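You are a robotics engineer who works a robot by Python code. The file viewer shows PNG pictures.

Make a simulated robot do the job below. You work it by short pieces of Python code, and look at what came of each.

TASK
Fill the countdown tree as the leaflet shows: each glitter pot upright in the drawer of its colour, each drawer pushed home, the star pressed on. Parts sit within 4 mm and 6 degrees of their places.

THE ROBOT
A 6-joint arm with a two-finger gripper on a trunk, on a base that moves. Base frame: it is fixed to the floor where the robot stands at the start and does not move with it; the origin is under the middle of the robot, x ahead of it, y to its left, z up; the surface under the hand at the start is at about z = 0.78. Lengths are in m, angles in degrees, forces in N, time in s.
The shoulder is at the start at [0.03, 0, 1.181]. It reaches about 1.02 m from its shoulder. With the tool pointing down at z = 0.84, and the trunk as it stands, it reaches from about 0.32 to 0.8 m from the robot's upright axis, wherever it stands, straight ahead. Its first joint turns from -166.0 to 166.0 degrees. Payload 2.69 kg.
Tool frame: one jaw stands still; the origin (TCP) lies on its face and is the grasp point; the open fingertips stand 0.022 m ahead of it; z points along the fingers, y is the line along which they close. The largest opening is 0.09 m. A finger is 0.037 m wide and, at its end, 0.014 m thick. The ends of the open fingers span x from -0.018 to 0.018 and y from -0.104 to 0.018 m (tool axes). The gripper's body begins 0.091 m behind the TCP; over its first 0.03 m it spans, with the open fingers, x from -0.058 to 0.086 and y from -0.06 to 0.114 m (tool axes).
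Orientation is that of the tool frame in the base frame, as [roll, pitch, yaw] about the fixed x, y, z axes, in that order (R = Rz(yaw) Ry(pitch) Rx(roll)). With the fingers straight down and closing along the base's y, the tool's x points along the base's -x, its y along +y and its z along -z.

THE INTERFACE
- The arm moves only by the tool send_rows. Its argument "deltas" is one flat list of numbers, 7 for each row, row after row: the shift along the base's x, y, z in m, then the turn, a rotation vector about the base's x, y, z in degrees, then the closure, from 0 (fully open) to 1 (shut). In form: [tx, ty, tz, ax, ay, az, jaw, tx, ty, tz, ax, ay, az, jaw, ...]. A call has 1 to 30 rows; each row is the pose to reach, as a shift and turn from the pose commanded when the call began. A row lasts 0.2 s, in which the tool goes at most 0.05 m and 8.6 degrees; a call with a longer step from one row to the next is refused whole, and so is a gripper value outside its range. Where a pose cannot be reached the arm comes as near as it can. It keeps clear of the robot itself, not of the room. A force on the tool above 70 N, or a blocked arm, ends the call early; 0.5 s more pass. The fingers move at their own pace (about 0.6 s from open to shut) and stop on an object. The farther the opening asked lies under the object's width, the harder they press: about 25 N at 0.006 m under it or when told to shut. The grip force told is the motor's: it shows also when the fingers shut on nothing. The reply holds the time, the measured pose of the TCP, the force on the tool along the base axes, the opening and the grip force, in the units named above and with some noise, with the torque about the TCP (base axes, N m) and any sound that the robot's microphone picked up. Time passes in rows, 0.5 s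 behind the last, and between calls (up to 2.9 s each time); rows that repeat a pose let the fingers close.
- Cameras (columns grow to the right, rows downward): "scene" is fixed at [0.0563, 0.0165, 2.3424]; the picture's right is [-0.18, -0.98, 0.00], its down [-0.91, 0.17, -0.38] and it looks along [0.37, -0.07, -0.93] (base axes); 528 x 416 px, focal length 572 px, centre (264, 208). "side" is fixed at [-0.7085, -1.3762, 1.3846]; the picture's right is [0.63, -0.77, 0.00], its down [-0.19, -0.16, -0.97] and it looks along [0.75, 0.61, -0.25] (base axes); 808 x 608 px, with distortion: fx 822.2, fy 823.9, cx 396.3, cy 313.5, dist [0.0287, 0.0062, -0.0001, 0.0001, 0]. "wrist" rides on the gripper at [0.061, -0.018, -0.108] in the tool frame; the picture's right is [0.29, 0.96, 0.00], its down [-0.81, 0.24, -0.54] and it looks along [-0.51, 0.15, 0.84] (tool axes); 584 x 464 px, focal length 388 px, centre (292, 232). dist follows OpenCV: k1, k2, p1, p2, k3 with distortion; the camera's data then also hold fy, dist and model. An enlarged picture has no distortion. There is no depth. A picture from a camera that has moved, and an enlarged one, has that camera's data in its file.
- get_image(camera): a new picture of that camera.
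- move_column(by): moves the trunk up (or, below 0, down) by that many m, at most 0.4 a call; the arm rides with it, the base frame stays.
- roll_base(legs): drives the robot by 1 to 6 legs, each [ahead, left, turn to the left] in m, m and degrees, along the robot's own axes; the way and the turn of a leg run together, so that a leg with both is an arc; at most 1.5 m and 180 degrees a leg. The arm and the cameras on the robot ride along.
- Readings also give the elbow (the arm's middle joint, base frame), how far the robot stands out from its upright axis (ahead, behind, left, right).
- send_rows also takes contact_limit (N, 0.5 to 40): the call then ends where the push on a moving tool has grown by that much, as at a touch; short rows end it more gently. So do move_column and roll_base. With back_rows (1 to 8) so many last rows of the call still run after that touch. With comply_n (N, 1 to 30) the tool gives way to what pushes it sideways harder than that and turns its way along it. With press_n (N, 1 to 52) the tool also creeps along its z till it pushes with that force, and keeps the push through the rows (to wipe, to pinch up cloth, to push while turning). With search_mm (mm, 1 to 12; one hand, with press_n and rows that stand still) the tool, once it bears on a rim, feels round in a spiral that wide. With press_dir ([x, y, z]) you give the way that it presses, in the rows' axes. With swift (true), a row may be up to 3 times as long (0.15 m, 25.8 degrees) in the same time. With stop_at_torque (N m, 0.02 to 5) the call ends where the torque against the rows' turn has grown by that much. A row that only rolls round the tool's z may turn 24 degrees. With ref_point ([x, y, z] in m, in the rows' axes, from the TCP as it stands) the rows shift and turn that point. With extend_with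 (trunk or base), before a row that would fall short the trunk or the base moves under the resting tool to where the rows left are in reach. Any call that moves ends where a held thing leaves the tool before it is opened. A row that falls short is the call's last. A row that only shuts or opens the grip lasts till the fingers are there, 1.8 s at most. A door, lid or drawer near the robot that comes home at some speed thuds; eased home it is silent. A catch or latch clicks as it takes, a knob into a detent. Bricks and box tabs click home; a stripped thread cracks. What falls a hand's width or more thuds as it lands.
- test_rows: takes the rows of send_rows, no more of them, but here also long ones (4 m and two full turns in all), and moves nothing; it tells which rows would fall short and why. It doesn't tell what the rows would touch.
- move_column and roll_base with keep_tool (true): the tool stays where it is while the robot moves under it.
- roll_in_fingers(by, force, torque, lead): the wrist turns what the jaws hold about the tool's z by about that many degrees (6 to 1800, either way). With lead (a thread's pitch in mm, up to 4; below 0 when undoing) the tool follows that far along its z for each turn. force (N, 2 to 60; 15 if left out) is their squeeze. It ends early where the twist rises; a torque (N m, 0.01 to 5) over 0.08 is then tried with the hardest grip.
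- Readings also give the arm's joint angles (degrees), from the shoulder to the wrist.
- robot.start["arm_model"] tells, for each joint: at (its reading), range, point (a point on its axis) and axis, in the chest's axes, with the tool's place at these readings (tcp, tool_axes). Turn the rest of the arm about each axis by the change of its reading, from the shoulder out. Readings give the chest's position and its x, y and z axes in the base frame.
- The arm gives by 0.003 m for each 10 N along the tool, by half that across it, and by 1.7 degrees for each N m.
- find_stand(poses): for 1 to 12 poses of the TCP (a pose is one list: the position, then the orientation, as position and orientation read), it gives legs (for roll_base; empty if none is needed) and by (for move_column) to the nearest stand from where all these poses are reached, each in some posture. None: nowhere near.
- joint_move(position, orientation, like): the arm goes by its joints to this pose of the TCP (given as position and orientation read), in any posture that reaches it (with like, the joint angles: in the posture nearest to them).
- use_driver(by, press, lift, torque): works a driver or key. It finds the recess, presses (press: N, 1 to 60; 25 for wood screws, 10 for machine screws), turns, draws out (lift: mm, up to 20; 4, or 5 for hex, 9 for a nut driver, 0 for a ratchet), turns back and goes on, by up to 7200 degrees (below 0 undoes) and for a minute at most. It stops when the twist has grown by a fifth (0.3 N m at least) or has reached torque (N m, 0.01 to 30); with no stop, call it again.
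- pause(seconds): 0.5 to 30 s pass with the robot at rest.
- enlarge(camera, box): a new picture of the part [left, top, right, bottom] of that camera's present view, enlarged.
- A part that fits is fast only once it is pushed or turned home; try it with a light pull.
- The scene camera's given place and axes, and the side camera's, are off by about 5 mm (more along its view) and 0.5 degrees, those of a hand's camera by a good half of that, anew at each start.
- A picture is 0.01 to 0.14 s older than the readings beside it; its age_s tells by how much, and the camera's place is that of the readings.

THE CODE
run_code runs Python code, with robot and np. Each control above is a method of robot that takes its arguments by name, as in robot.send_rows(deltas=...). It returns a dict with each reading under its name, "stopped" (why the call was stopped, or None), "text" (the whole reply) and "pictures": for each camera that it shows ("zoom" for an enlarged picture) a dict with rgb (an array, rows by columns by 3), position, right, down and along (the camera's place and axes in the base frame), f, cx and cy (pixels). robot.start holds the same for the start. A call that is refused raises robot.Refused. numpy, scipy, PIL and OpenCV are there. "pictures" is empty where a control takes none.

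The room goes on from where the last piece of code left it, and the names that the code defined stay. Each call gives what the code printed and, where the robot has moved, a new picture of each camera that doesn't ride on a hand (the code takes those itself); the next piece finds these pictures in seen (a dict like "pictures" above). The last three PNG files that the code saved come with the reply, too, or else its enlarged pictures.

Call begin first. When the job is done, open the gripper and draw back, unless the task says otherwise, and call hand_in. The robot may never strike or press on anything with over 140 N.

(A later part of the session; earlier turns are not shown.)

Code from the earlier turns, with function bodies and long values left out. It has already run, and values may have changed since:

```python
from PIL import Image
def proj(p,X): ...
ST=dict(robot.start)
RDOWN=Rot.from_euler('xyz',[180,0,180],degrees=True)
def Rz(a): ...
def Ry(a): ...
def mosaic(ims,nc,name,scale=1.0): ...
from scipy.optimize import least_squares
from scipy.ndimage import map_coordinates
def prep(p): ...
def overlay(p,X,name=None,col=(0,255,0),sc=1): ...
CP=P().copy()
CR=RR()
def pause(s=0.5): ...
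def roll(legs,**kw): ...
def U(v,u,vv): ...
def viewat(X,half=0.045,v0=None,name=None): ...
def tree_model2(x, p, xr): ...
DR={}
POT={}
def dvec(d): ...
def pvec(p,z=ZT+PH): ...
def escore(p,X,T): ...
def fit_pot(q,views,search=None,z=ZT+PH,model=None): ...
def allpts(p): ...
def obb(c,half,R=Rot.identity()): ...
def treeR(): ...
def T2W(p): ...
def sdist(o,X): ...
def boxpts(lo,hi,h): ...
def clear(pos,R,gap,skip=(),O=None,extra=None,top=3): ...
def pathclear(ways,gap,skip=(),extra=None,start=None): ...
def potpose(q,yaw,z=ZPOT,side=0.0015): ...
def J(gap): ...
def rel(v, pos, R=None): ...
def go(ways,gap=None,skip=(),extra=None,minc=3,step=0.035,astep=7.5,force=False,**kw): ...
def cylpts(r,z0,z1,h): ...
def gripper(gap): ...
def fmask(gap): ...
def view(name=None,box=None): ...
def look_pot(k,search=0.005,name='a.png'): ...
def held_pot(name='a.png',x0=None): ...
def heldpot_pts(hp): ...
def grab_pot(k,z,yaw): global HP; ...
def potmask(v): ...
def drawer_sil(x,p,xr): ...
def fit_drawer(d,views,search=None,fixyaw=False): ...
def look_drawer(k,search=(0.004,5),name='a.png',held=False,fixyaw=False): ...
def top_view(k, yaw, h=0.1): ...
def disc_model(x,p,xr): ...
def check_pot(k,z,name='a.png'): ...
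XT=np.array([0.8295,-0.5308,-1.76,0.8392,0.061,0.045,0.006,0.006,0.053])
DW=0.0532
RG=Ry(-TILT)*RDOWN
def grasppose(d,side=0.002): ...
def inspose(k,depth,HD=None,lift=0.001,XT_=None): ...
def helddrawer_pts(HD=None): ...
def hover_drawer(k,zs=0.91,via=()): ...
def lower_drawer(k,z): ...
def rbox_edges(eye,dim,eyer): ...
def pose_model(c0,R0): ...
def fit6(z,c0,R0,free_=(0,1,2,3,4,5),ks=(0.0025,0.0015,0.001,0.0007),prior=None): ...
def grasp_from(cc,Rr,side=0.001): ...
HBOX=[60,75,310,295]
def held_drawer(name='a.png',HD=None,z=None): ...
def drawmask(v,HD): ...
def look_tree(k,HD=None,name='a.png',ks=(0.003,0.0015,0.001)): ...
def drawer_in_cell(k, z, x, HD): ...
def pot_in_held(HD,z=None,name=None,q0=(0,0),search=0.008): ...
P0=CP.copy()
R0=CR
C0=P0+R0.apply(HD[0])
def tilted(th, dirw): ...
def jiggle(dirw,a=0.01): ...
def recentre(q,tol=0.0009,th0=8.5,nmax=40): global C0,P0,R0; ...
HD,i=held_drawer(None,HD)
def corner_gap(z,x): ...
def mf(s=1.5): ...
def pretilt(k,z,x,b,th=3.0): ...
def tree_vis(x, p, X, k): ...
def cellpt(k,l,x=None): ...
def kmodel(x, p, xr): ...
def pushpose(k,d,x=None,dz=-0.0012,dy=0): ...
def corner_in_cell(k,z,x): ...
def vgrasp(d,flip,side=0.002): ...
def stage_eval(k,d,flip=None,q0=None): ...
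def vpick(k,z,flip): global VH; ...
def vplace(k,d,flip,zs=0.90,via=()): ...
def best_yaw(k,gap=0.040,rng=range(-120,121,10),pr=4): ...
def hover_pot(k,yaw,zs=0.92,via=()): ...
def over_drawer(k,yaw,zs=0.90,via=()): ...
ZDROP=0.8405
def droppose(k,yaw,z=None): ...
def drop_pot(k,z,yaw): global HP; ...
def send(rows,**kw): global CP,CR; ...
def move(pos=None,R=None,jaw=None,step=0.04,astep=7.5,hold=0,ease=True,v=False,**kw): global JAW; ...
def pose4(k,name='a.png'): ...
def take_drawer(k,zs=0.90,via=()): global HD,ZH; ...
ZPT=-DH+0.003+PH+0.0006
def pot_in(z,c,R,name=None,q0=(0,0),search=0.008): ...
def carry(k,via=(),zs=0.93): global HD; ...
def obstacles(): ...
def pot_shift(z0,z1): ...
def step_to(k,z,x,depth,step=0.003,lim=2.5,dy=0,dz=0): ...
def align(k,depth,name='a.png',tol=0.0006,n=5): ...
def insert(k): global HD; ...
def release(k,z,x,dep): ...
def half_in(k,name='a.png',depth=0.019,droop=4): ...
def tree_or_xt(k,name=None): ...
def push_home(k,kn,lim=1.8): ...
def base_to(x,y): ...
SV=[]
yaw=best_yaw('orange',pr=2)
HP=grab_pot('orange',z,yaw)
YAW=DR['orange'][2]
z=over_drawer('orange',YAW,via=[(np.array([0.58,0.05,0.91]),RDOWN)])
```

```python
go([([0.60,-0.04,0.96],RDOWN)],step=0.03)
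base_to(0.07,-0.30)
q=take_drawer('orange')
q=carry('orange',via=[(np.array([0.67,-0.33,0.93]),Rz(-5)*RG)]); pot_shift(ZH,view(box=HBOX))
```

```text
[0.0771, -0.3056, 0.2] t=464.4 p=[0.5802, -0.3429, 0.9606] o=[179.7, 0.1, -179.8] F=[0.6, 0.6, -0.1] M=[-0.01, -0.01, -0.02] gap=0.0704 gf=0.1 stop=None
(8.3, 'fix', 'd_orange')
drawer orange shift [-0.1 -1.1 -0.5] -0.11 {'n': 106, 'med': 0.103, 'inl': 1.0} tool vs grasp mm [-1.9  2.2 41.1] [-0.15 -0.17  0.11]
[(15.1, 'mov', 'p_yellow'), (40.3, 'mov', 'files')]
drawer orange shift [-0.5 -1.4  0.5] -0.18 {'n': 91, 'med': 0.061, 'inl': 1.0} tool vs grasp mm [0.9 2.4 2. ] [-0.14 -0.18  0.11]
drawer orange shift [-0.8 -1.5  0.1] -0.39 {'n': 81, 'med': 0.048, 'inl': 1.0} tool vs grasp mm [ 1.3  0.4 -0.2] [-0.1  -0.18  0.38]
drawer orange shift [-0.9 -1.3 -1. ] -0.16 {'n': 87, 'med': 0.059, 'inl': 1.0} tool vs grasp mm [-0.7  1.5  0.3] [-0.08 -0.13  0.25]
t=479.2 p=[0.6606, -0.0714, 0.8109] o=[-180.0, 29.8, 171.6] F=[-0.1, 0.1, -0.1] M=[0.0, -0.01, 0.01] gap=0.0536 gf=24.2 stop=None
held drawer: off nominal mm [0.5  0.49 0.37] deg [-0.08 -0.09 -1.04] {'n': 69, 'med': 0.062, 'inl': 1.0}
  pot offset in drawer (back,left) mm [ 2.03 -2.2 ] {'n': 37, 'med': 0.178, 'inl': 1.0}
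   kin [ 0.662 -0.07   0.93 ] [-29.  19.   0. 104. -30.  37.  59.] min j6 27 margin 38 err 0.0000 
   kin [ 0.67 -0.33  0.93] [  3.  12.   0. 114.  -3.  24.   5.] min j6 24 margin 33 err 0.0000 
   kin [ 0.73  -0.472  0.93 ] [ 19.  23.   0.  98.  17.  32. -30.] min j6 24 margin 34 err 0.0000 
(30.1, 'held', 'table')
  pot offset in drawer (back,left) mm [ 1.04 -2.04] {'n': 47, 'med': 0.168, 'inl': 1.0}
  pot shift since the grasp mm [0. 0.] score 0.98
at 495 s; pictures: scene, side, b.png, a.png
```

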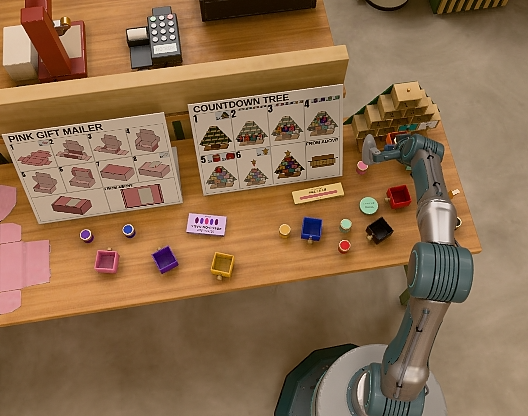

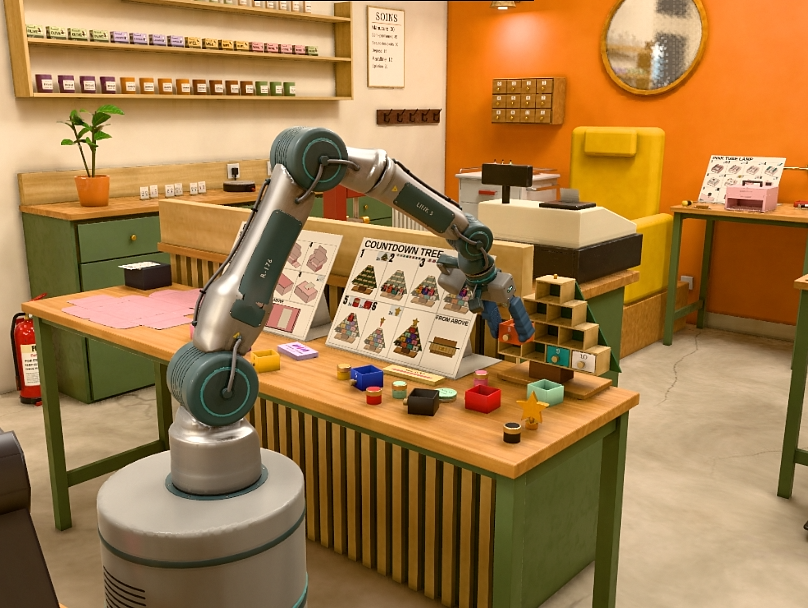

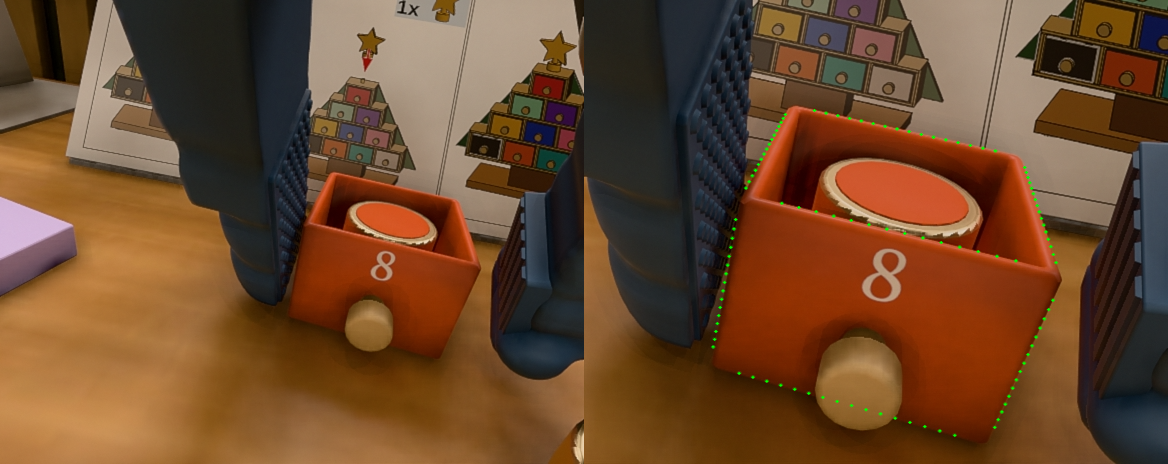

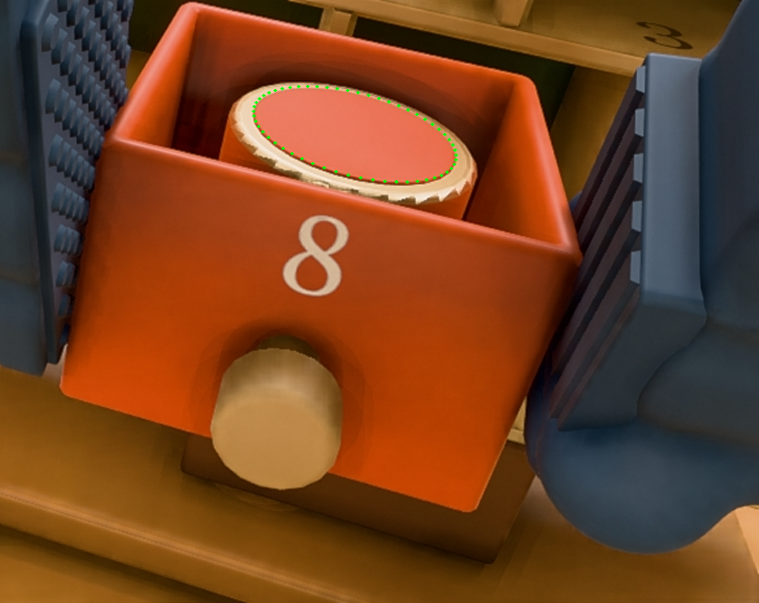

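```python
def recentre_lat(q,tol=0.0009,nmax=25):
    global P0,R0,C0,ZH
    P0=CP.copy(); R0=CR; C0=P0+R0.apply(HD[0]); th=9.0; s0=np.sign(q[1])
    d=(R0*HD[1]).apply([0,-s0,0]); d[2]=0; d/=np.linalg.norm(d)
    for n in range(nmax):
        if q[1]*s0<tol: break
        go([tilted(th,d)],extra=helddrawer_pts(HD),step=0.002,astep=1.0); jiggle(d,0.012)
        print('%.1f'%th,end=''); q2=pot_in_held(HD,q0=q,search=0.004); s=abs(q2[1]-q[1]); q=q2
        if s<0.00012 and th<10.4: th+=0.5
        if s>0.001: th-=0.7
    go([(P0,R0)],extra=helddrawer_pts(HD),step=0.002,astep=1.0)
    ZH=view(box=HBOX); return pot_in_held(HD,z=ZH,q0=q,search=0.004,name='c.png')
go([(np.array([0.70,-0.55,0.93]),CR)],extra=helddrawer_pts(HD),step=0.01)
q=recentre_lat(q)
q=carry('orange')
z,x,dep=insert('orange')
```

```text
9.0  pot offset in drawer (back,left) mm [ 2.   -1.74] {'n': 39, 'med': 0.191, 'inl': 1.0}
9.0  pot offset in drawer (back,left) mm [ 2.25 -2.04] {'n': 33, 'med': 0.116, 'inl': 1.0}
9.0  pot offset in drawer (back,left) mm [ 1.94 -1.68] {'n': 40, 'med': 0.189, 'inl': 1.0}
9.0  pot offset in drawer (back,left) mm [ 2.25 -2.02] {'n': 33, 'med': 0.105, 'inl': 1.0}
9.0  pot offset in drawer (back,left) mm [ 1.84 -1.7 ] {'n': 42, 'med': 0.214, 'inl': 1.0}
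9.0  pot offset in drawer (back,left) mm [ 2.21 -2.03] {'n': 33, 'med': 0.132, 'inl': 1.0}
9.0  pot offset in drawer (back,left) mm [ 1.47 -1.81] {'n': 46, 'med': 0.2, 'inl': 1.0}
9.0  pot offset in drawer (back,left) mm [ 1.25 -1.75] {'n': 50, 'med': 0.179, 'inl': 1.0}
9.5  pot offset in drawer (back,left) mm [ 2.07 -2.14] {'n': 34, 'med': 0.153, 'inl': 1.0}
9.5  pot offset in drawer (back,left) mm [ 1.77 -1.32] {'n': 40, 'med': 0.191, 'inl': 1.0}
9.5  pot offset in drawer (back,left) mm [ 2.14 -1.71] {'n': 37, 'med': 0.157, 'inl': 1.0}
9.5  pot offset in drawer (back,left) mm [ 1.44 -1.56] {'n': 46, 'med': 0.201, 'inl': 1.0}
9.5  pot offset in drawer (back,left) mm [ 1.43 -1.48] {'n': 46, 'med': 0.203, 'inl': 1.0}
10.0  pot offset in drawer (back,left) mm [ 2.2 -1.7] {'n': 34, 'med': 0.13, 'inl': 1.0}
10.0  pot offset in drawer (back,left) mm [ 1.87 -1.52] {'n': 38, 'med': 0.221, 'inl': 1.0}
10.0  pot offset in drawer (back,left) mm [ 2.11 -1.15] {'n': 36, 'med': 0.176, 'inl': 1.0}
10.0  pot offset in drawer (back,left) mm [ 1.35 -1.02] {'n': 49, 'med': 0.181, 'inl': 1.0}
10.0  pot offset in drawer (back,left) mm [ 1.03 -0.93] {'n': 50, 'med': 0.192, 'inl': 1.0}
10.5  pot offset in drawer (back,left) mm [ 1.86 -0.63] {'n': 40, 'med': 0.195, 'inl': 1.0}
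  pot offset in drawer (back,left) mm [ 2.2  -1.03] {'n': 34, 'med': 0.105, 'inl': 1.0}
   kin [ 0.7  -0.55  0.93] [ 27.  23.   0.  98.  23.  34. -43.] min j6 34 margin 49 err 0.0000 
   kin [ 0.73  -0.472  0.93 ] [ 18.  23.   0.  98.  17.  31. -29.] min j6 31 margin 49 err 0.0000 
(50.0, 'held', 'tree1')
  pot offset in drawer (back,left) mm [ 0.97 -0.92] {'n': 49, 'med': 0.175, 'inl': 1.0}
(6.0, 'held', 'tree0')
  pot shift since the grasp mm [0. 0.] score 0.90
tree [ 0.8292 -0.5307 -1.4278  0.8395] vs XT mm [-0.3  0.1  0.3] yaw 0.33 {'n': 101, 'med': 0.028, 'inl': 1.0} tp-CP [-1.3 -0.8  0.6]
  back face in cell mm [-6.92 -1.1   1.25] deg [-0.21 -0.05 -0.47]
tree [ 0.8303 -0.53   -1.4484  0.8382] vs XT mm [ 0.8  0.8 -1. ] yaw 0.31 {'n': 100, 'med': 0.023, 'inl': 1.0} tp-CP [-0.5  0.4 -1.5]
  back face in cell mm [-4.2   0.86  0.06] deg [-0.27 -0.07 -0.51]
tree [ 0.8301 -0.5311 -1.3638  0.8389] vs XT mm [ 0.6 -0.3 -0.3] yaw 0.40 {'n': 90, 'med': 0.032, 'inl': 1.0} tp-CP [-1.2 -1.1 -0.9]
  back face in cell mm [-4.33 -0.1   0.77] deg [-0.26 -0.15 -0.5 ]
tree [ 0.8298 -0.531  -1.5396  0.8387] vs XT mm [ 0.3 -0.2 -0.5] yaw 0.22 {'n': 79, 'med': 0.044, 'inl': 1.0} tp-CP [-0.3 -1.1 -0.3]
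  back face in cell mm [9.13 0.13 1.44] deg [-0.16 -0.03 -0.44]
  mean force [-0.17, -0.2, -0.33]
  finger corner to face mm -15.4
  final depth 22.0 [(2.7, 'fix', 'tree0'), (6.1, 'mov', 'tree0'), (6.3, 'mov', 'tk02')]
at 537 s; pictures: scene, side, c.png, a.png
```

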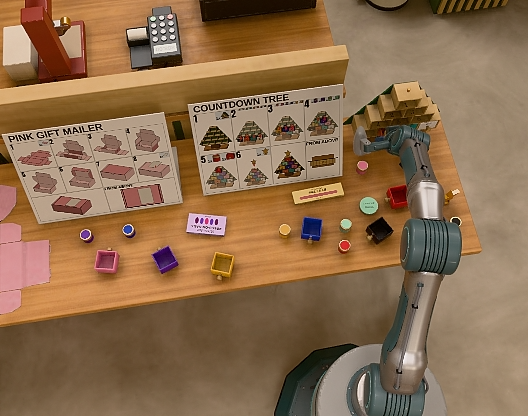

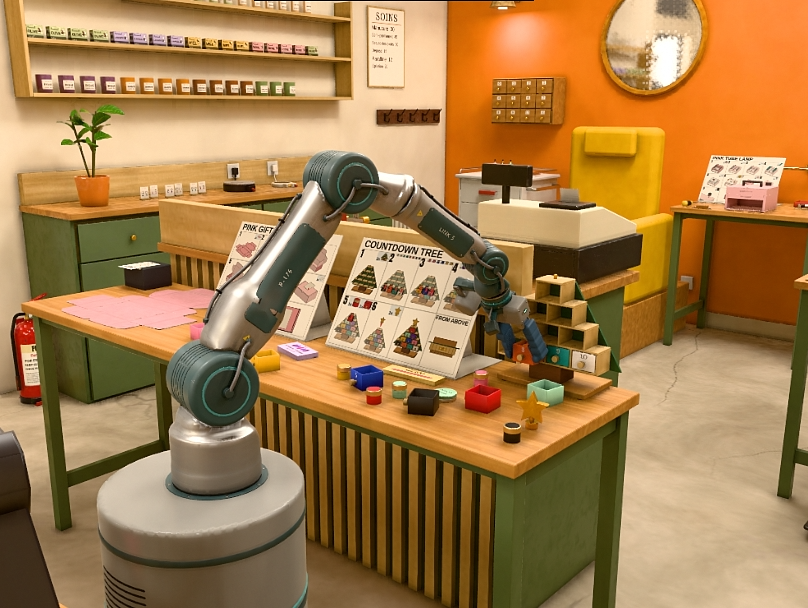

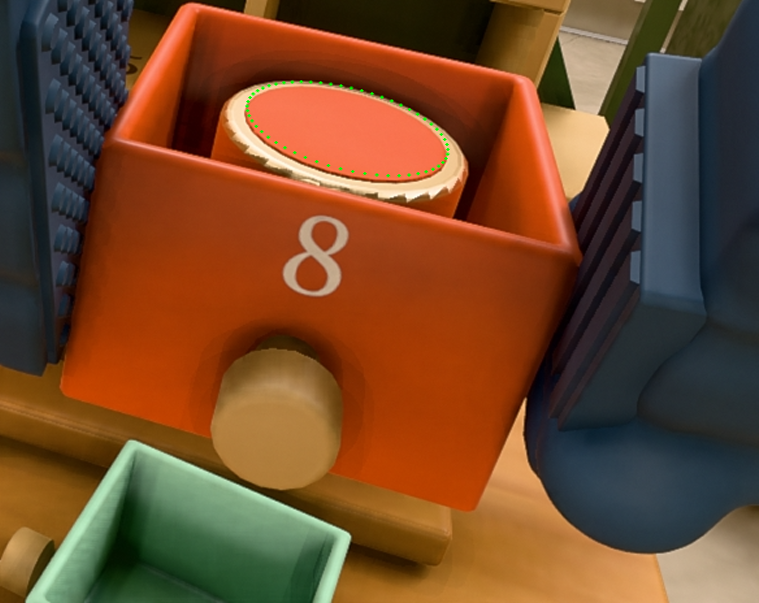

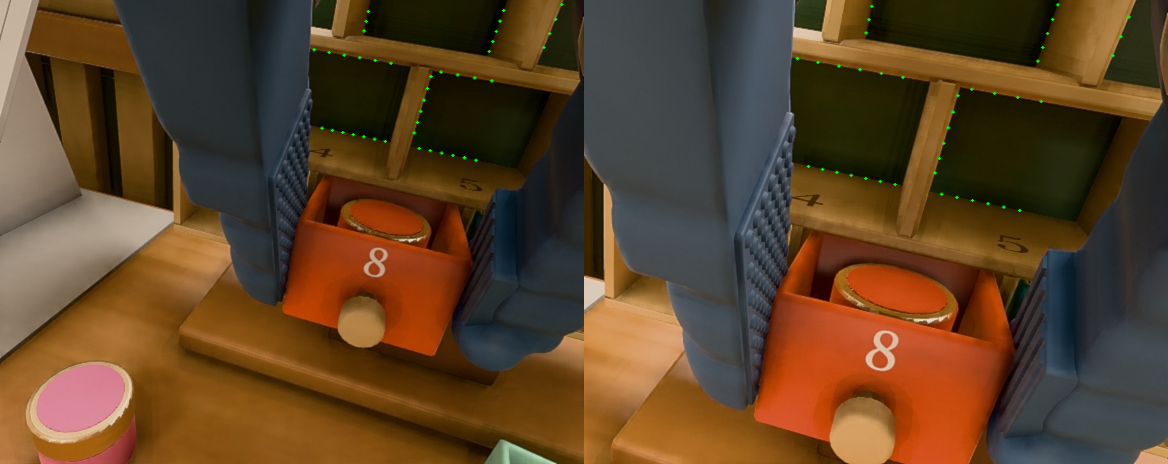

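```python
XT[:4]=[0.8298,-0.5306,-1.55,0.8391]
z,x,kn,q=release('orange',z,x,dep)
import shutil; shutil.copy('a.png','c.png')
assert np.linalg.norm(q)<0.0025
push_home('orange',kn)
```

```text
tree [ 0.8306 -0.5315 -1.3226  0.8396] vs XT mm [ 0.8 -0.9  0.5] yaw 0.23 {'n': 77, 'med': 0.07, 'inl': 1.0} tp-CP [-0.2 -2.1  0.2]
  back face in cell mm [21.51 -0.2   0.66] deg [-0.25 -0.25 -0.5 ]
  finger corner to face mm -3.0
  mean force [-0.28, 0.45, 1.65]
(38.9, 'fix', 'tk01')
tree [ 0.8288 -0.5311 -1.578   0.8386] vs XT mm [-1.  -0.5 -0.5] yaw -0.03 {'n': 103, 'med': 0.039, 'inl': 1.0} tp-CP [-1.5 -1.3 -0.6]
  half in: knob face mm [-47.4  -0.8  -1.2] deg [-0.  -3.1  0.5] {'n': 81, 'med': 0.051, 'inl': 0.99}
  pot offset mm [ 0.5 -0.8] {'n': 59, 'med': 0.041, 'inl': 1.0}
(26.0, 'mov', 'd_mint')
tree [ 0.8285 -0.5299 -1.6299  0.8391] vs XT mm [-1.3  0.7  0. ] yaw -0.08 {'n': 55, 'med': 0.042, 'inl': 1.0} tp-CP [ 0.3  0.3 -1.2]
  corner vs knob axis mm [-55.8  -0.4  -1.8]
tree [ 0.8291 -0.5313 -1.5855  0.8384] vs XT mm [-0.7 -0.7 -0.7] yaw -0.04 {'n': 47, 'med': 0.046, 'inl': 1.0} tp-CP [ 0.1 -1.  -1.2]
  corner vs knob axis mm [-17.7   0.1   0.3]
STOP: stopped in row 16: the force on the tool changed by as much 
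t=563.2 p=[0.7892, -0.5028, 0.8649] o=[-180.0, 30.0, 178.5] F=[-0.4, 0.0, -1.6] M=[-0.01, -0.01, 0.0] gap=0.0144 gf=0.0 stop=stopped in row 16: the force on the tool changed by as much as was asked; the commanded pose now lies on the row's line, as far along as the tool got
tree [ 0.8274 -0.5311 -1.5857  0.8382] vs XT mm [-2.4 -0.5 -0.9] yaw -0.04 {'n': 43, 'med': 0.047, 'inl': 1.0} tp-CP [0. 0. 0.]
  corner vs knob axis mm [-12.6   0.1   0.2]
  mean force [-0.94, 0.34, -0.55]
tree [ 0.8287 -0.5296 -1.4858  0.8385] vs XT mm [-1.1  1.  -0.6] yaw 0.06 {'n': 108, 'med': 0.056, 'inl': 1.0} tp-CP [ 1.1 -0.1  0.9]
felt the back: True
at 570 s; pictures: scene, side, b.png, c.png, a.png
```

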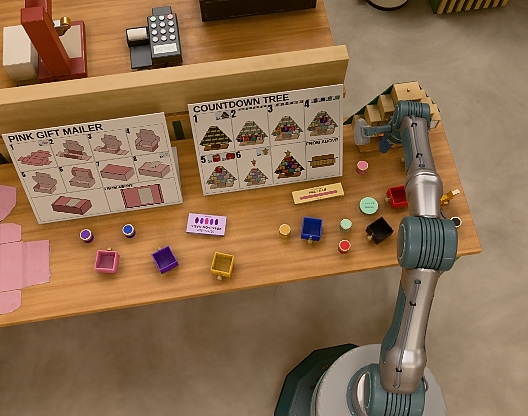

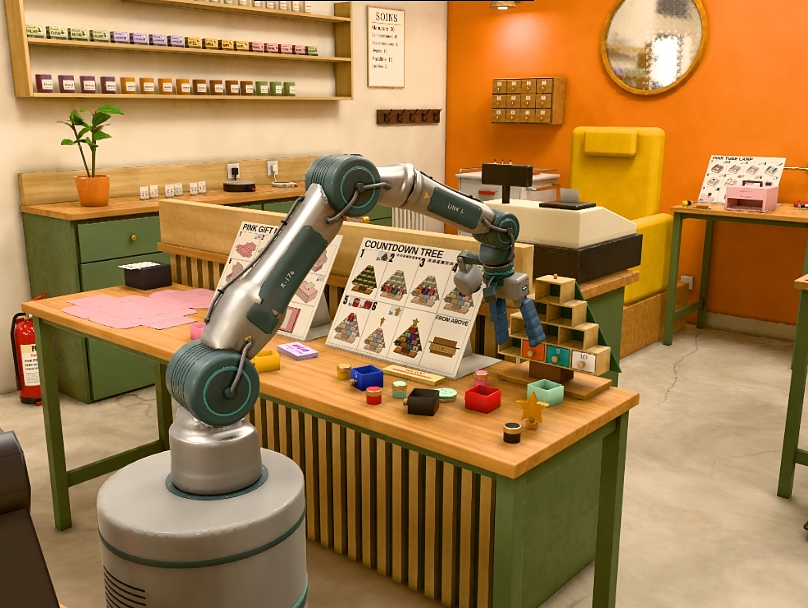

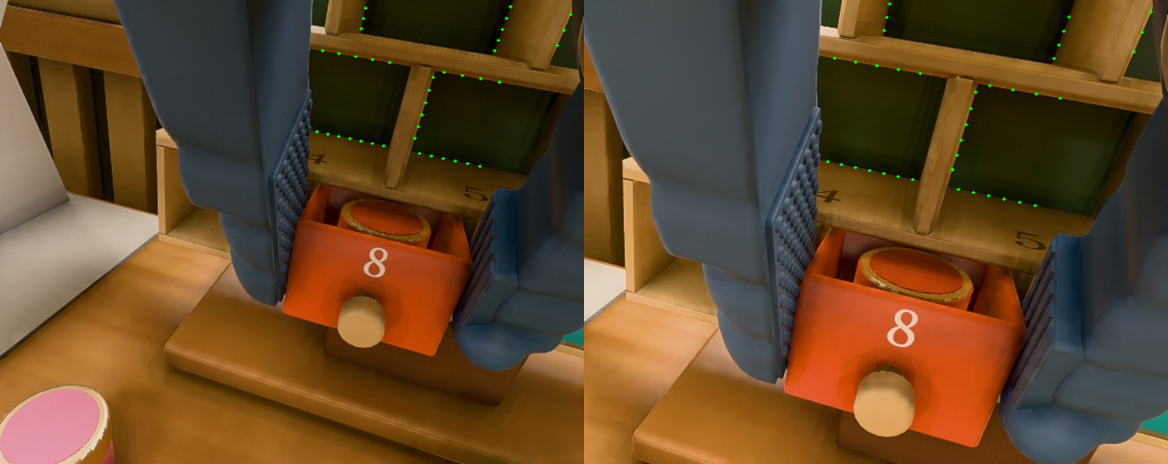

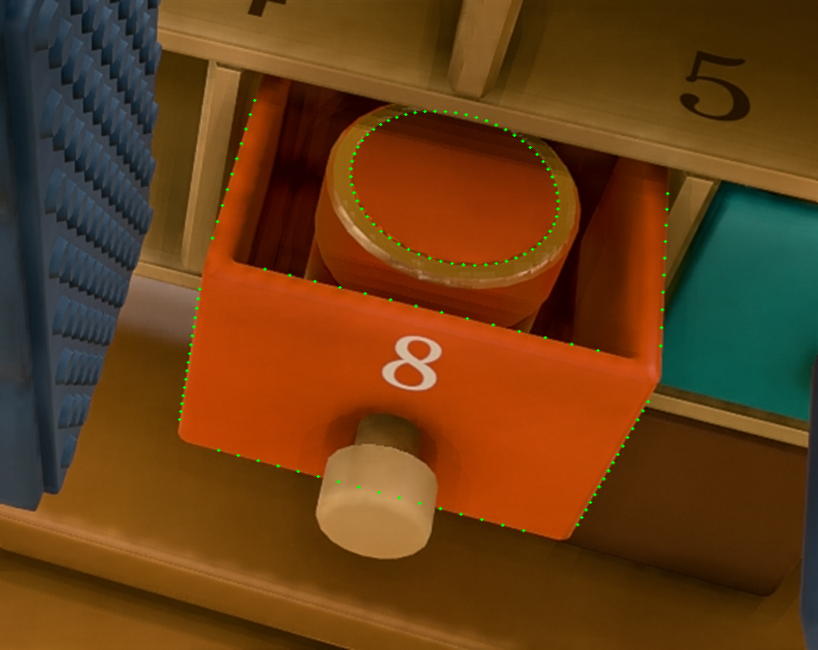

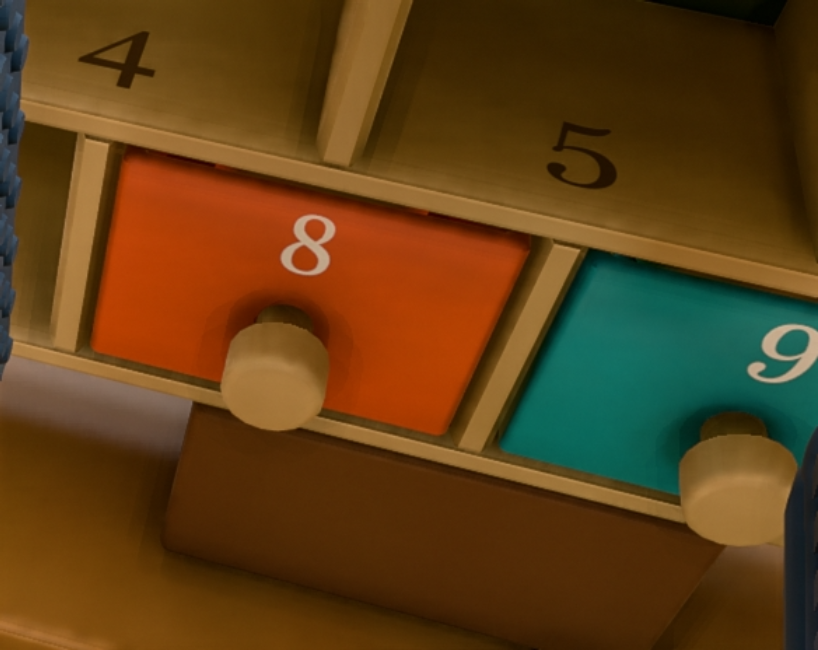

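```python
def droppose(k,yaw,z=None):
    R=Rz(yaw)*RDOWN; c=np.r_[DR[k][:2],ZDROP if z is None else z]+Rz(DR[k][2]).apply([-0.0002,0.0006,0])
    return c-R.apply([HP[0],HP[1]-0.0010,0]),R
def survey_drawer(k,yaw,via=()):
    p,R=top_view(k,yaw,0.11)
    print(go([(np.r_[CP[:2],max(0.92,CP[2])],CR),*via,(np.r_[p[:2],0.92],R),(p,R)],gap=0.07,step=0.03))
    return look_drawer(k,(0.004,5),name='c.png')
def fill(k,YAW,via=(),via2=()):
    global HP
    yaw=best_yaw(k,pr=1)
    z=hover_pot(k,yaw,via=via); HP=grab_pot(k,z,yaw)
    z=over_drawer(k,YAW,via=via2); return drop_pot(k,z,YAW)
go([(CP+[-0.04,0,0.02],CR)],step=0.02)
YAW=DR['black'][2]+90
survey_drawer('black',YAW); YAW=DR['black'][2]+90
off=fill('black',YAW)
```

```text
(47.2, 'fix', 'd_black')
drawer black [  0.5472  -0.4103 -66.1659] {'n': 64, 'med': 0.094, 'inl': 1.0} moved [-0.0015  0.0016 -0.1062] tp-CP [0.0008 0.001  0.0008] in tool [ 0.0165 -0.0322  0.0764]
   0 (20.1, 'fix', 'star')
(15.3, 'fix', 'p_black')
pot black [ 0.5313 -0.6323] {'n': 82, 'med': 0.162, 'inl': 0.99} moved [ 0.0005 -0.0006] tp-CP [ 0.0014 -0.0001  0.0013] in tool [ 0.0009 -0.0177  0.0385]
pot black [ 0.5312 -0.6324] {'n': 80, 'med': 0.167, 'inl': 1.0} moved [-0.0001 -0.0002] tp-CP [ 0.0025 -0.0004  0.0015] in tool [ 0.0012 -0.0172  0.0034]
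t=588.1 p=[0.5301, -0.6143, 0.815] o=[-180.0, -0.2, 179.9] F=[0.0, -0.8, 0.1] M=[0.04, -0.01, 0.02] gap=0.0315 gf=11.7 stop=None
held pot [ 0.0006 -0.0154  0.0038  0.499  -0.5227] {'n': 70, 'med': 0.068, 'inl': 1.0}
(11.9, 'held', 'd_black')
drawer black [  0.5475  -0.4112 -66.1659] {'n': 57, 'med': 0.082, 'inl': 0.98} moved [ 0.0003 -0.0009  0.    ] tp-CP [0.0023 0.0008 0.002 ] in tool [ 0.0035 -0.0173  0.0474]
held pot [ 0.0008 -0.0153  0.0035  2.1644  0.9958] {'n': 60, 'med': 0.107, 'inl': 1.0}
drawer black [  0.547   -0.412  -66.1659] {'n': 48, 'med': 0.083, 'inl': 0.83} moved [-0.0004 -0.0008  0.    ] tp-CP [0.0005 0.0001 0.0015] in tool [ 0.     -0.0172  0.0228]
drawer black [  0.5469  -0.411  -66.1659] {'n': 36, 'med': 0.036, 'inl': 0.86} moved [-0.0001  0.001   0.    ] tp-CP [ 0.0008 -0.0003  0.0003] in tool [ 0.0011 -0.0151  0.0223]
drawer black [  0.5469  -0.4104 -66.1659] {'n': 42, 'med': 0.066, 'inl': 0.81} moved [-0.0001  0.0006  0.    ] tp-CP [0.0014 0.0009 0.0002] in tool [ 0.0021 -0.0168  0.0233]
t=601.0 p=[0.542, -0.3945, 0.8426] o=[179.9, -0.2, -156.5] F=[-0.5, 0.7, 0.0] M=[0.01, 0.02, 0.0] gap=0.0338 gf=0.2 stop=None
drawer black [  0.5463  -0.4112 -66.2301] {'n': 64, 'med': 0.248, 'inl': 1.0} moved [-0.0006 -0.0009 -0.0642] tp-CP [ 0.0005 -0.0005  0.0008] in tool [ 0.0154 -0.0337  0.0662]
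pot in drawer black offset mm [ 3.7 -6.8] {'n': 72, 'med': 0.12, 'inl': 1.0}
at 605 s; pictures: scene, side, c.png, b.png, a.png
```

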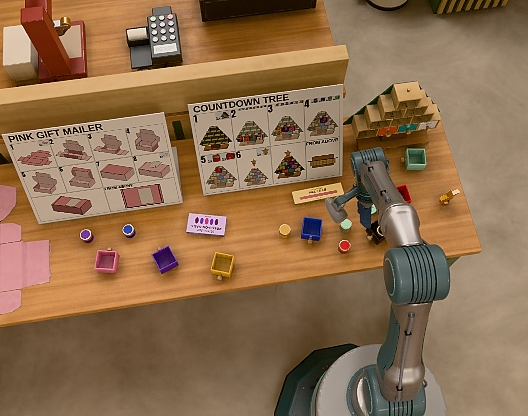

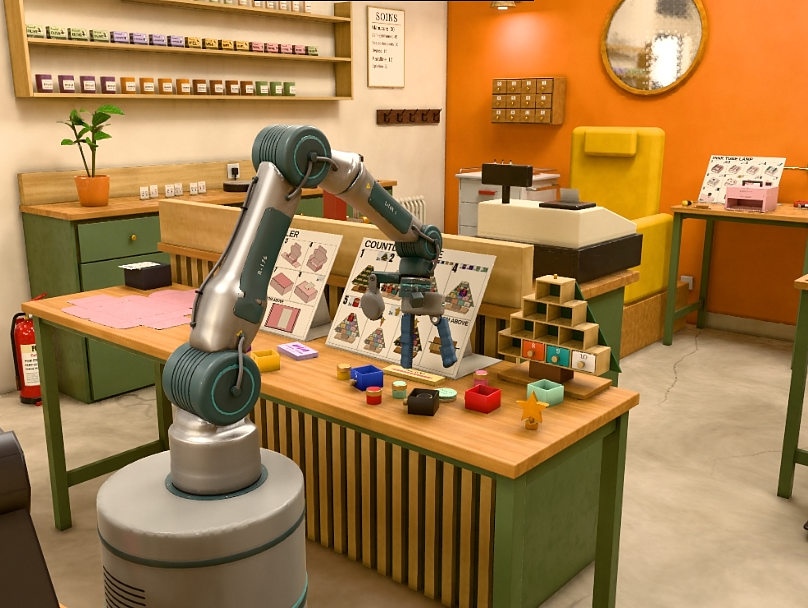

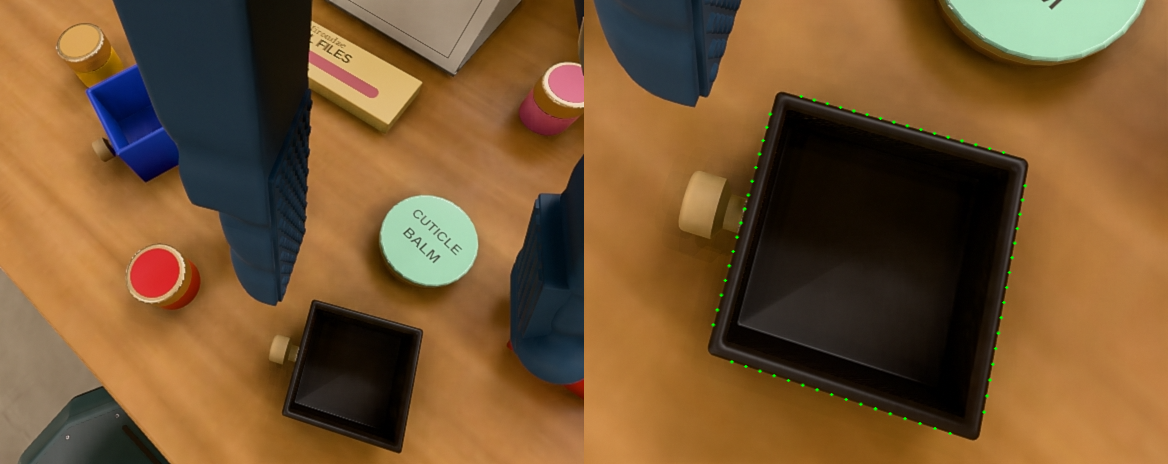

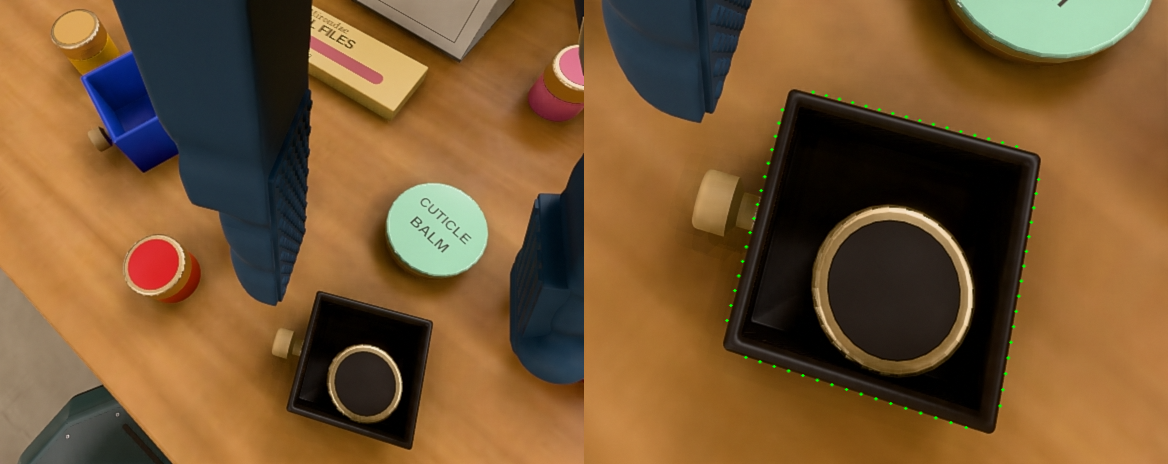

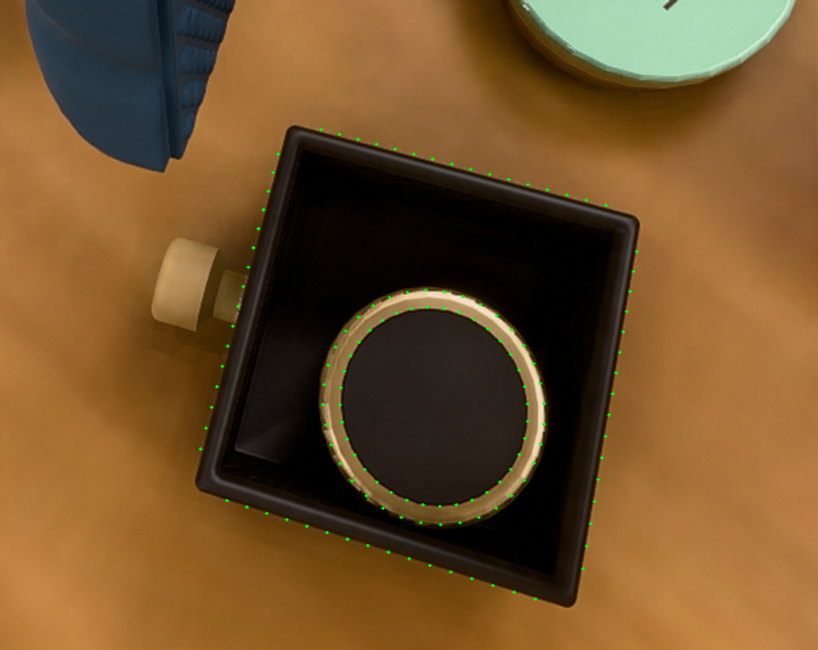

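```python
def pot_in(z,c,R,name=None,q0=(0,0),search=0.008,zt=None,pr=True):
    zt=ZPT if zt is None else zt; lab=prep(z); q=np.array(q0,float); a=np.radians(np.arange(0,360,5)); D_=np.stack([np.cos(a),np.sin(a)],1)
    eye=R.inv().apply(z['position']-c)
    for lo,hi in ((0.005,0.021),(0.009,0.018),(0.011,0.016)):
        rr=np.arange(lo,hi,0.00008); L=q+D_[:,None,:]*rr[None,:,None]
        uv=proj(z,R.apply(np.c_[L.reshape(-1,2),np.full(L.shape[0]*L.shape[1],zt)])+c)-0.5
        pf=np.stack([map_coordinates(lab[...,k],[uv[:,1],uv[:,0]],order=1,mode='nearest') for k in range(3)],1).reshape(len(a),len(rr),3)
        dd=np.linalg.norm(pf-pf[:,:4].mean(1,keepdims=True),axis=2); pts=[]
        for j in range(len(a)):
            th=max(5.0,0.33*dd[j].max()); w=np.where(dd[j]>min(th,14))[0]
            if len(w)==0: continue
            pt=L[j,w[0]]; Q=eye[:2]+(pt-eye[:2])*((0-eye[2])/(zt-eye[2]))
            if Q[0]>-DW/2+0.0045 and abs(Q[1])<DW/2-0.004: pts.append(pt)
        pts=np.array(pts)
        s=least_squares(lambda y:(np.linalg.norm(pts-y[:2],axis=1)-y[2])*1000,np.r_[q,0.0132],loss='cauchy',f_scale=0.25,bounds=([-0.012,-0.012,0.0129],[0.012,0.012,0.0136]),x_scale=0.001); q=s.x[:2]
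    inl=(abs(s.fun)<0.4).mean()
    if pr: print('  pot offset (back,left) mm',(q*1000).round(2),'r %.2f n %d inl %.2f'%(s.x[2]*1000,len(pts),inl))
    if name: Image.fromarray(overlay(z,R.apply(np.c_[pts,np.full(len(pts),zt)])+c,sc=1.3)[::-1,::-1]).save(name)
    return q
def pot_in_held(HD,z=None,name=None,q0=(0,0),search=None,**kw):
    z=z or view(box=HBOX); return pot_in(z,z['tp']+z['tR'].apply(HD[0]),z['tR']*HD[1],name,q0,**kw)
print('orange again (was 0.5,-0.8 from above):'); pot_in_held(HD,z=ZH)
q=take_drawer('black'); q=pot_in_held(HD,z=ZH,q0=off,name='c.png')
```

```text
orange again (was 0.5,-0.8 from above):
  pot offset (back,left) mm [ 0.49 -0.94] r 13.04 n 72 inl 1.00
(8.3, 'fix', 'd_black')
drawer black shift [ 1.9  1.3 -0.2] 0.01 {'n': 110, 'med': 0.116, 'inl': 0.99} tool vs grasp mm [-1.8  1.8 43.7] [0.16 0.39 0.05]
[(12.2, 'fix', 'balm'), (14.8, 'fix', 'p_mint')]
drawer black shift [ 1.4  0.7 -0.7] 0.11 {'n': 102, 'med': 0.05, 'inl': 1.0} tool vs grasp mm [-0.4  4.   1.1] [ 0.04 -0.04 -0.  ]
drawer black shift [ 1.3  0.2 -0.1] -0.25 {'n': 80, 'med': 0.059, 'inl': 1.0} tool vs grasp mm [ 0.9  0.2 -0.4] [ 0.13 -0.08  0.31]
t=619.5 p=[0.5629, -0.3795, 0.811] o=[179.9, 30.1, 113.1] F=[0.5, 0.3, 0.7] M=[-0.01, -0.04, 0.01] gap=0.0539 gf=24.0 stop=None
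held drawer: off nominal mm [0.08 0.72 1.05] deg [-0.3   0.16 -0.3 ] {'n': 65, 'med': 0.034, 'inl': 1.0}
  pot offset (back,left) mm [ 3.54 -7.33] r 13.25 n 72 inl 1.00
  pot offset (back,left) mm [ 3.54 -7.33] r 13.25 n 72 inl 1.00
at 621 s; pictures: scene, side, b.png, a.png, c.png
```

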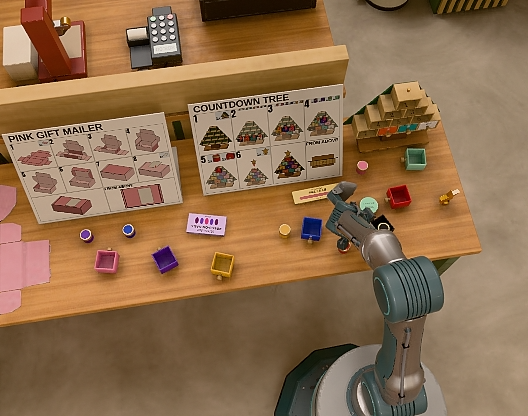

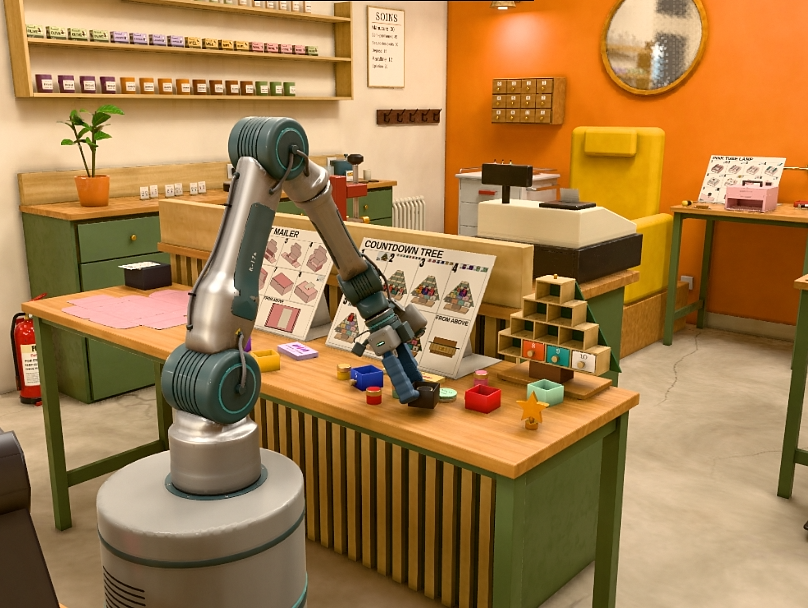

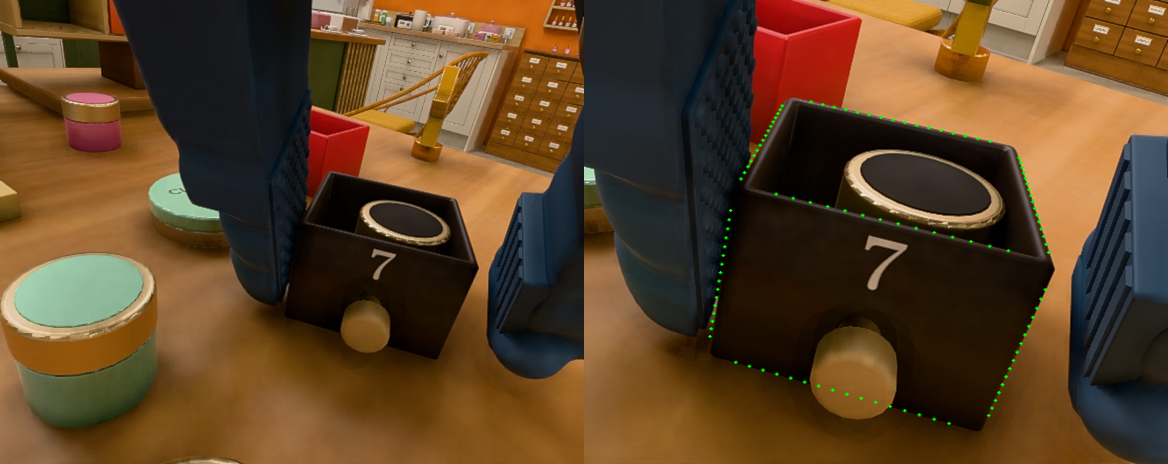

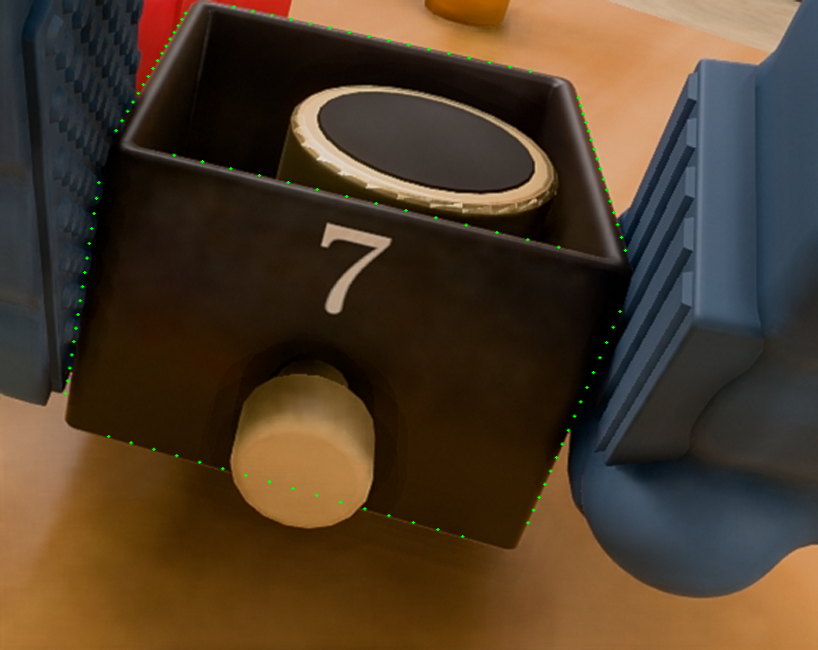

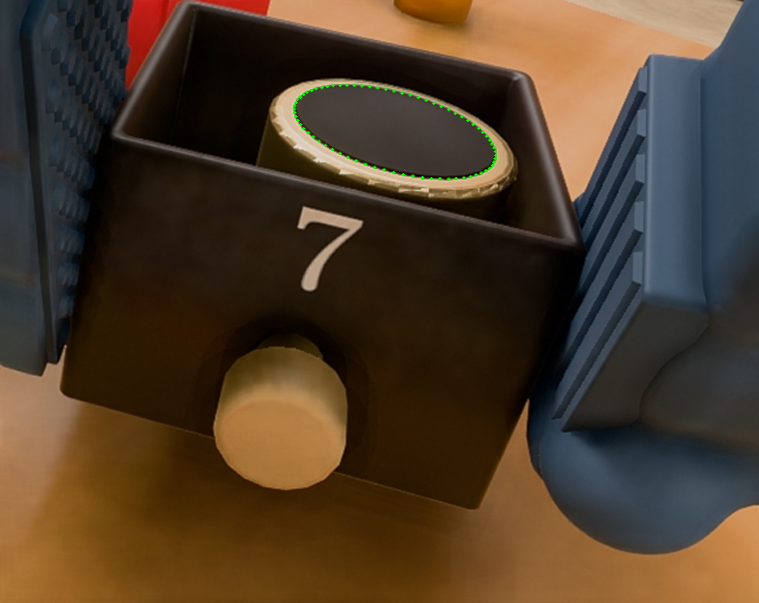

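```python
def recentre(q,tol=0.0008,th0=9.5,nmax=60):
    global P0,R0,C0,ZH
    P0=CP.copy(); R0=CR; C0=P0+R0.apply(HD[0]); th=th0; last=None; log=[]
    for n in range(nmax):
        if np.linalg.norm(q)<tol: break
        d=(R0*HD[1]).apply(np.r_[-q,0]); d[2]=0; d/=np.linalg.norm(d)
        if last is not None and d@last>0.95: d=last
        if last is not None and d@last<0: th=th0
        go([tilted(th,d)],extra=helddrawer_pts(HD),step=0.002,astep=1.0); last=d; jiggle(d,0.012)
        q2=pot_in_held(HD,q0=q,pr=False); s=np.linalg.norm(q2-q); q=q2; log.append('%.1f:(%.1f,%.1f)'%(th,*(q*1000)))
        if s<0.00012 and th<10.9: th+=0.25
        if s>0.001: th-=0.7
    print(' '.join(log))
    go([(P0,R0)],extra=helddrawer_pts(HD),step=0.002,astep=1.0)
    ZH=view(box=HBOX); return pot_in_held(HD,z=ZH,q0=q,name='c.png')
def to_free():
    R=Rz(XT[2])*HD[1].inv()
    print(go([(np.r_[CP[:2],max(0.93,CP[2])],CR),(np.array([0.70,-0.57,0.95]),R)],extra=helddrawer_pts(HD),step=0.012,astep=2.5))
to_free(); q=pot_in_held(HD,q0=q); q=recentre(q)
```

```text
(27.4, 'held', 'table')
  pot offset (back,left) mm [ 3.38 -7.37] r 13.22 n 72 inl 1.00
9.5:(3.3,-7.3) 9.8:(3.3,-7.3) 10.0:(3.3,-7.3) 10.2:(3.3,-7.3) 10.5:(3.1,-6.8) 10.5:(3.1,-6.8) 10.8:(3.1,-6.7) 11.0:(3.0,-6.4) 11.0:(2.8,-6.0) 11.0:(2.7,-5.9) 11.0:(2.6,-5.5) 11.0:(2.4,-5.1) 11.0:(2.2,-4.6) 11.0:(2.0,-4.0) 11.0:(1.8,-3.6) 11.0:(1.8,-3.5) 11.0:(1.7,-3.3) 11.0:(1.5,-3.0) 11.0:(1.4,-2.7) 11.0:(1.2,-2.3) 11.0:(1.0,-1.6) 11.0:(1.0,-1.6) 11.0:(0.8,-1.1) 11.0:(0.7,-0.9) 11.0:(0.5,-0.4)
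  pot offset (back,left) mm [ 0.47 -0.44] r 13.17 n 72 inl 1.00
at 666 s; pictures: scene, side, c.png
```

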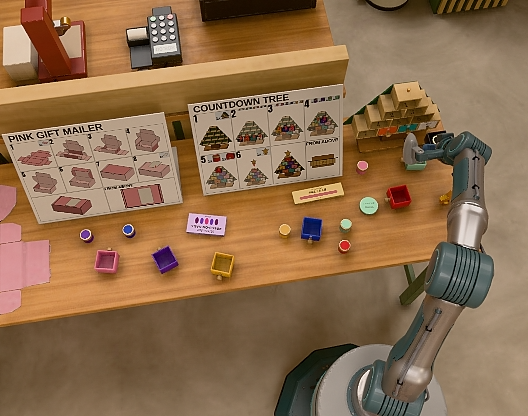

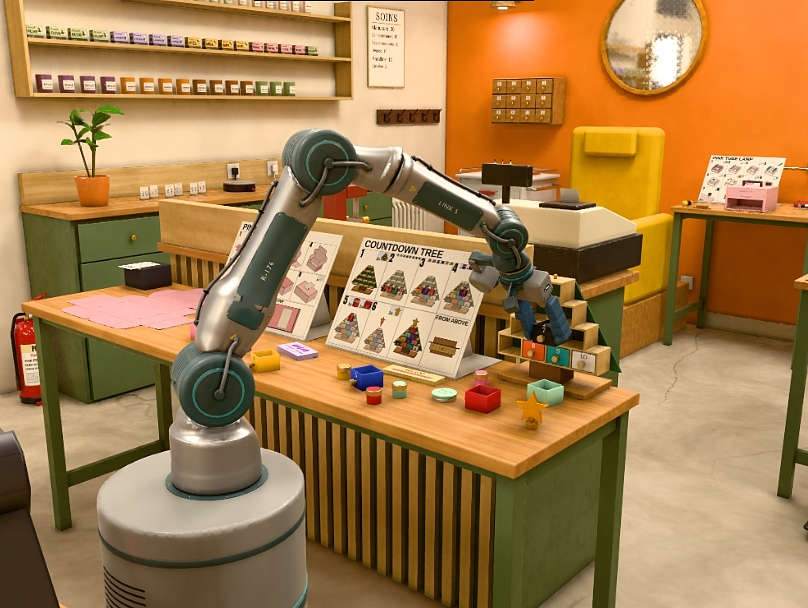

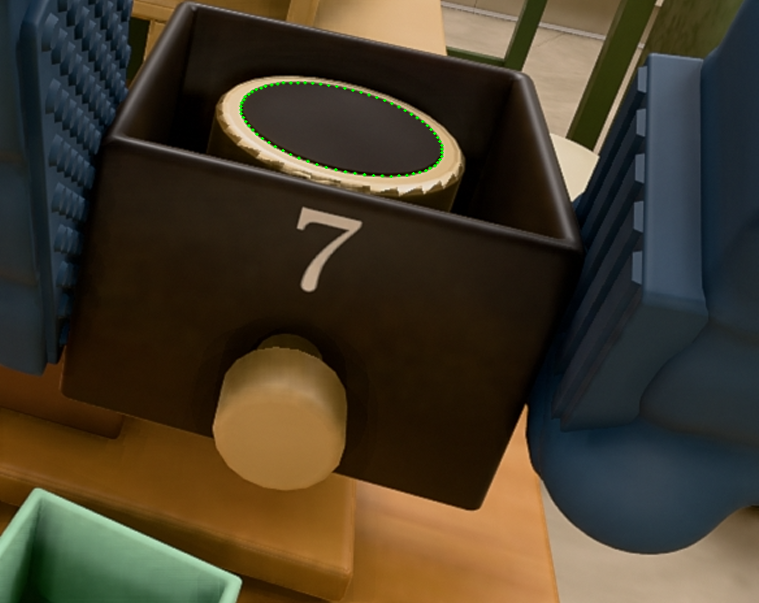

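```python
XT[:4]=[0.8294,-0.5307,-1.55,0.8389]; LIFT=0.0020
q=carry('black')
z,x,dep=insert('black')
```

```text
kin [ 0.7  -0.57  0.93] [ 29.  24.   0.  96.  24.  35. -45.] min j6 35 margin 51 err 0.0000 
   kin [ 0.732 -0.411  0.93 ] [ 12.  21.   0. 101.  11.  29. -19.] min j6 29 margin 46 err 0.0000 
(50.0, 'held', 'tree1')
  pot offset (back,left) mm [ 0.46 -0.4 ] r 13.23 n 72 inl 1.00
(6.0, 'held', 'tree0')
  pot shift since the grasp mm [0. 0.] score 0.98
tree [ 0.8285 -0.5301 -3.1149  0.8386] vs XT mm [-0.9  0.6 -0.3] yaw -1.56 {'n': 31, 'med': 0.029, 'inl': 1.0} tp-CP [1.8 0.6 1.9]
  back face in cell mm [-5.95 -0.32  2.97] deg [-0.07  0.32  1.36]
tree [ 0.8298 -0.5298 -2.2013  0.8393] vs XT mm [0.4 0.9 0.4] yaw -0.65 {'n': 46, 'med': 0.02, 'inl': 1.0} tp-CP [2.2 0.7 2.3]
  back face in cell mm [-3.33  0.35  0.69] deg [-0.17  0.02 -0.65]
tree [ 0.8293 -0.5308 -2.3993  0.8386] vs XT mm [-0.1 -0.1 -0.3] yaw -0.85 {'n': 44, 'med': 0.038, 'inl': 1.0} tp-CP [ 1.  -0.8  1.5]
  back face in cell mm [ 6.36 -0.05  0.95] deg [-0.12  0.   -0.37]
  mean force [0.16, 0.71, -0.73]
  finger corner to face mm -17.3
  final depth 21.2 [(2.7, 'fix', 'tree0'), (6.3, 'mov', 'tk01'), (7.0, 'mov', 'tree0')]
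at 682 s; pictures: scene, side, a.png
```

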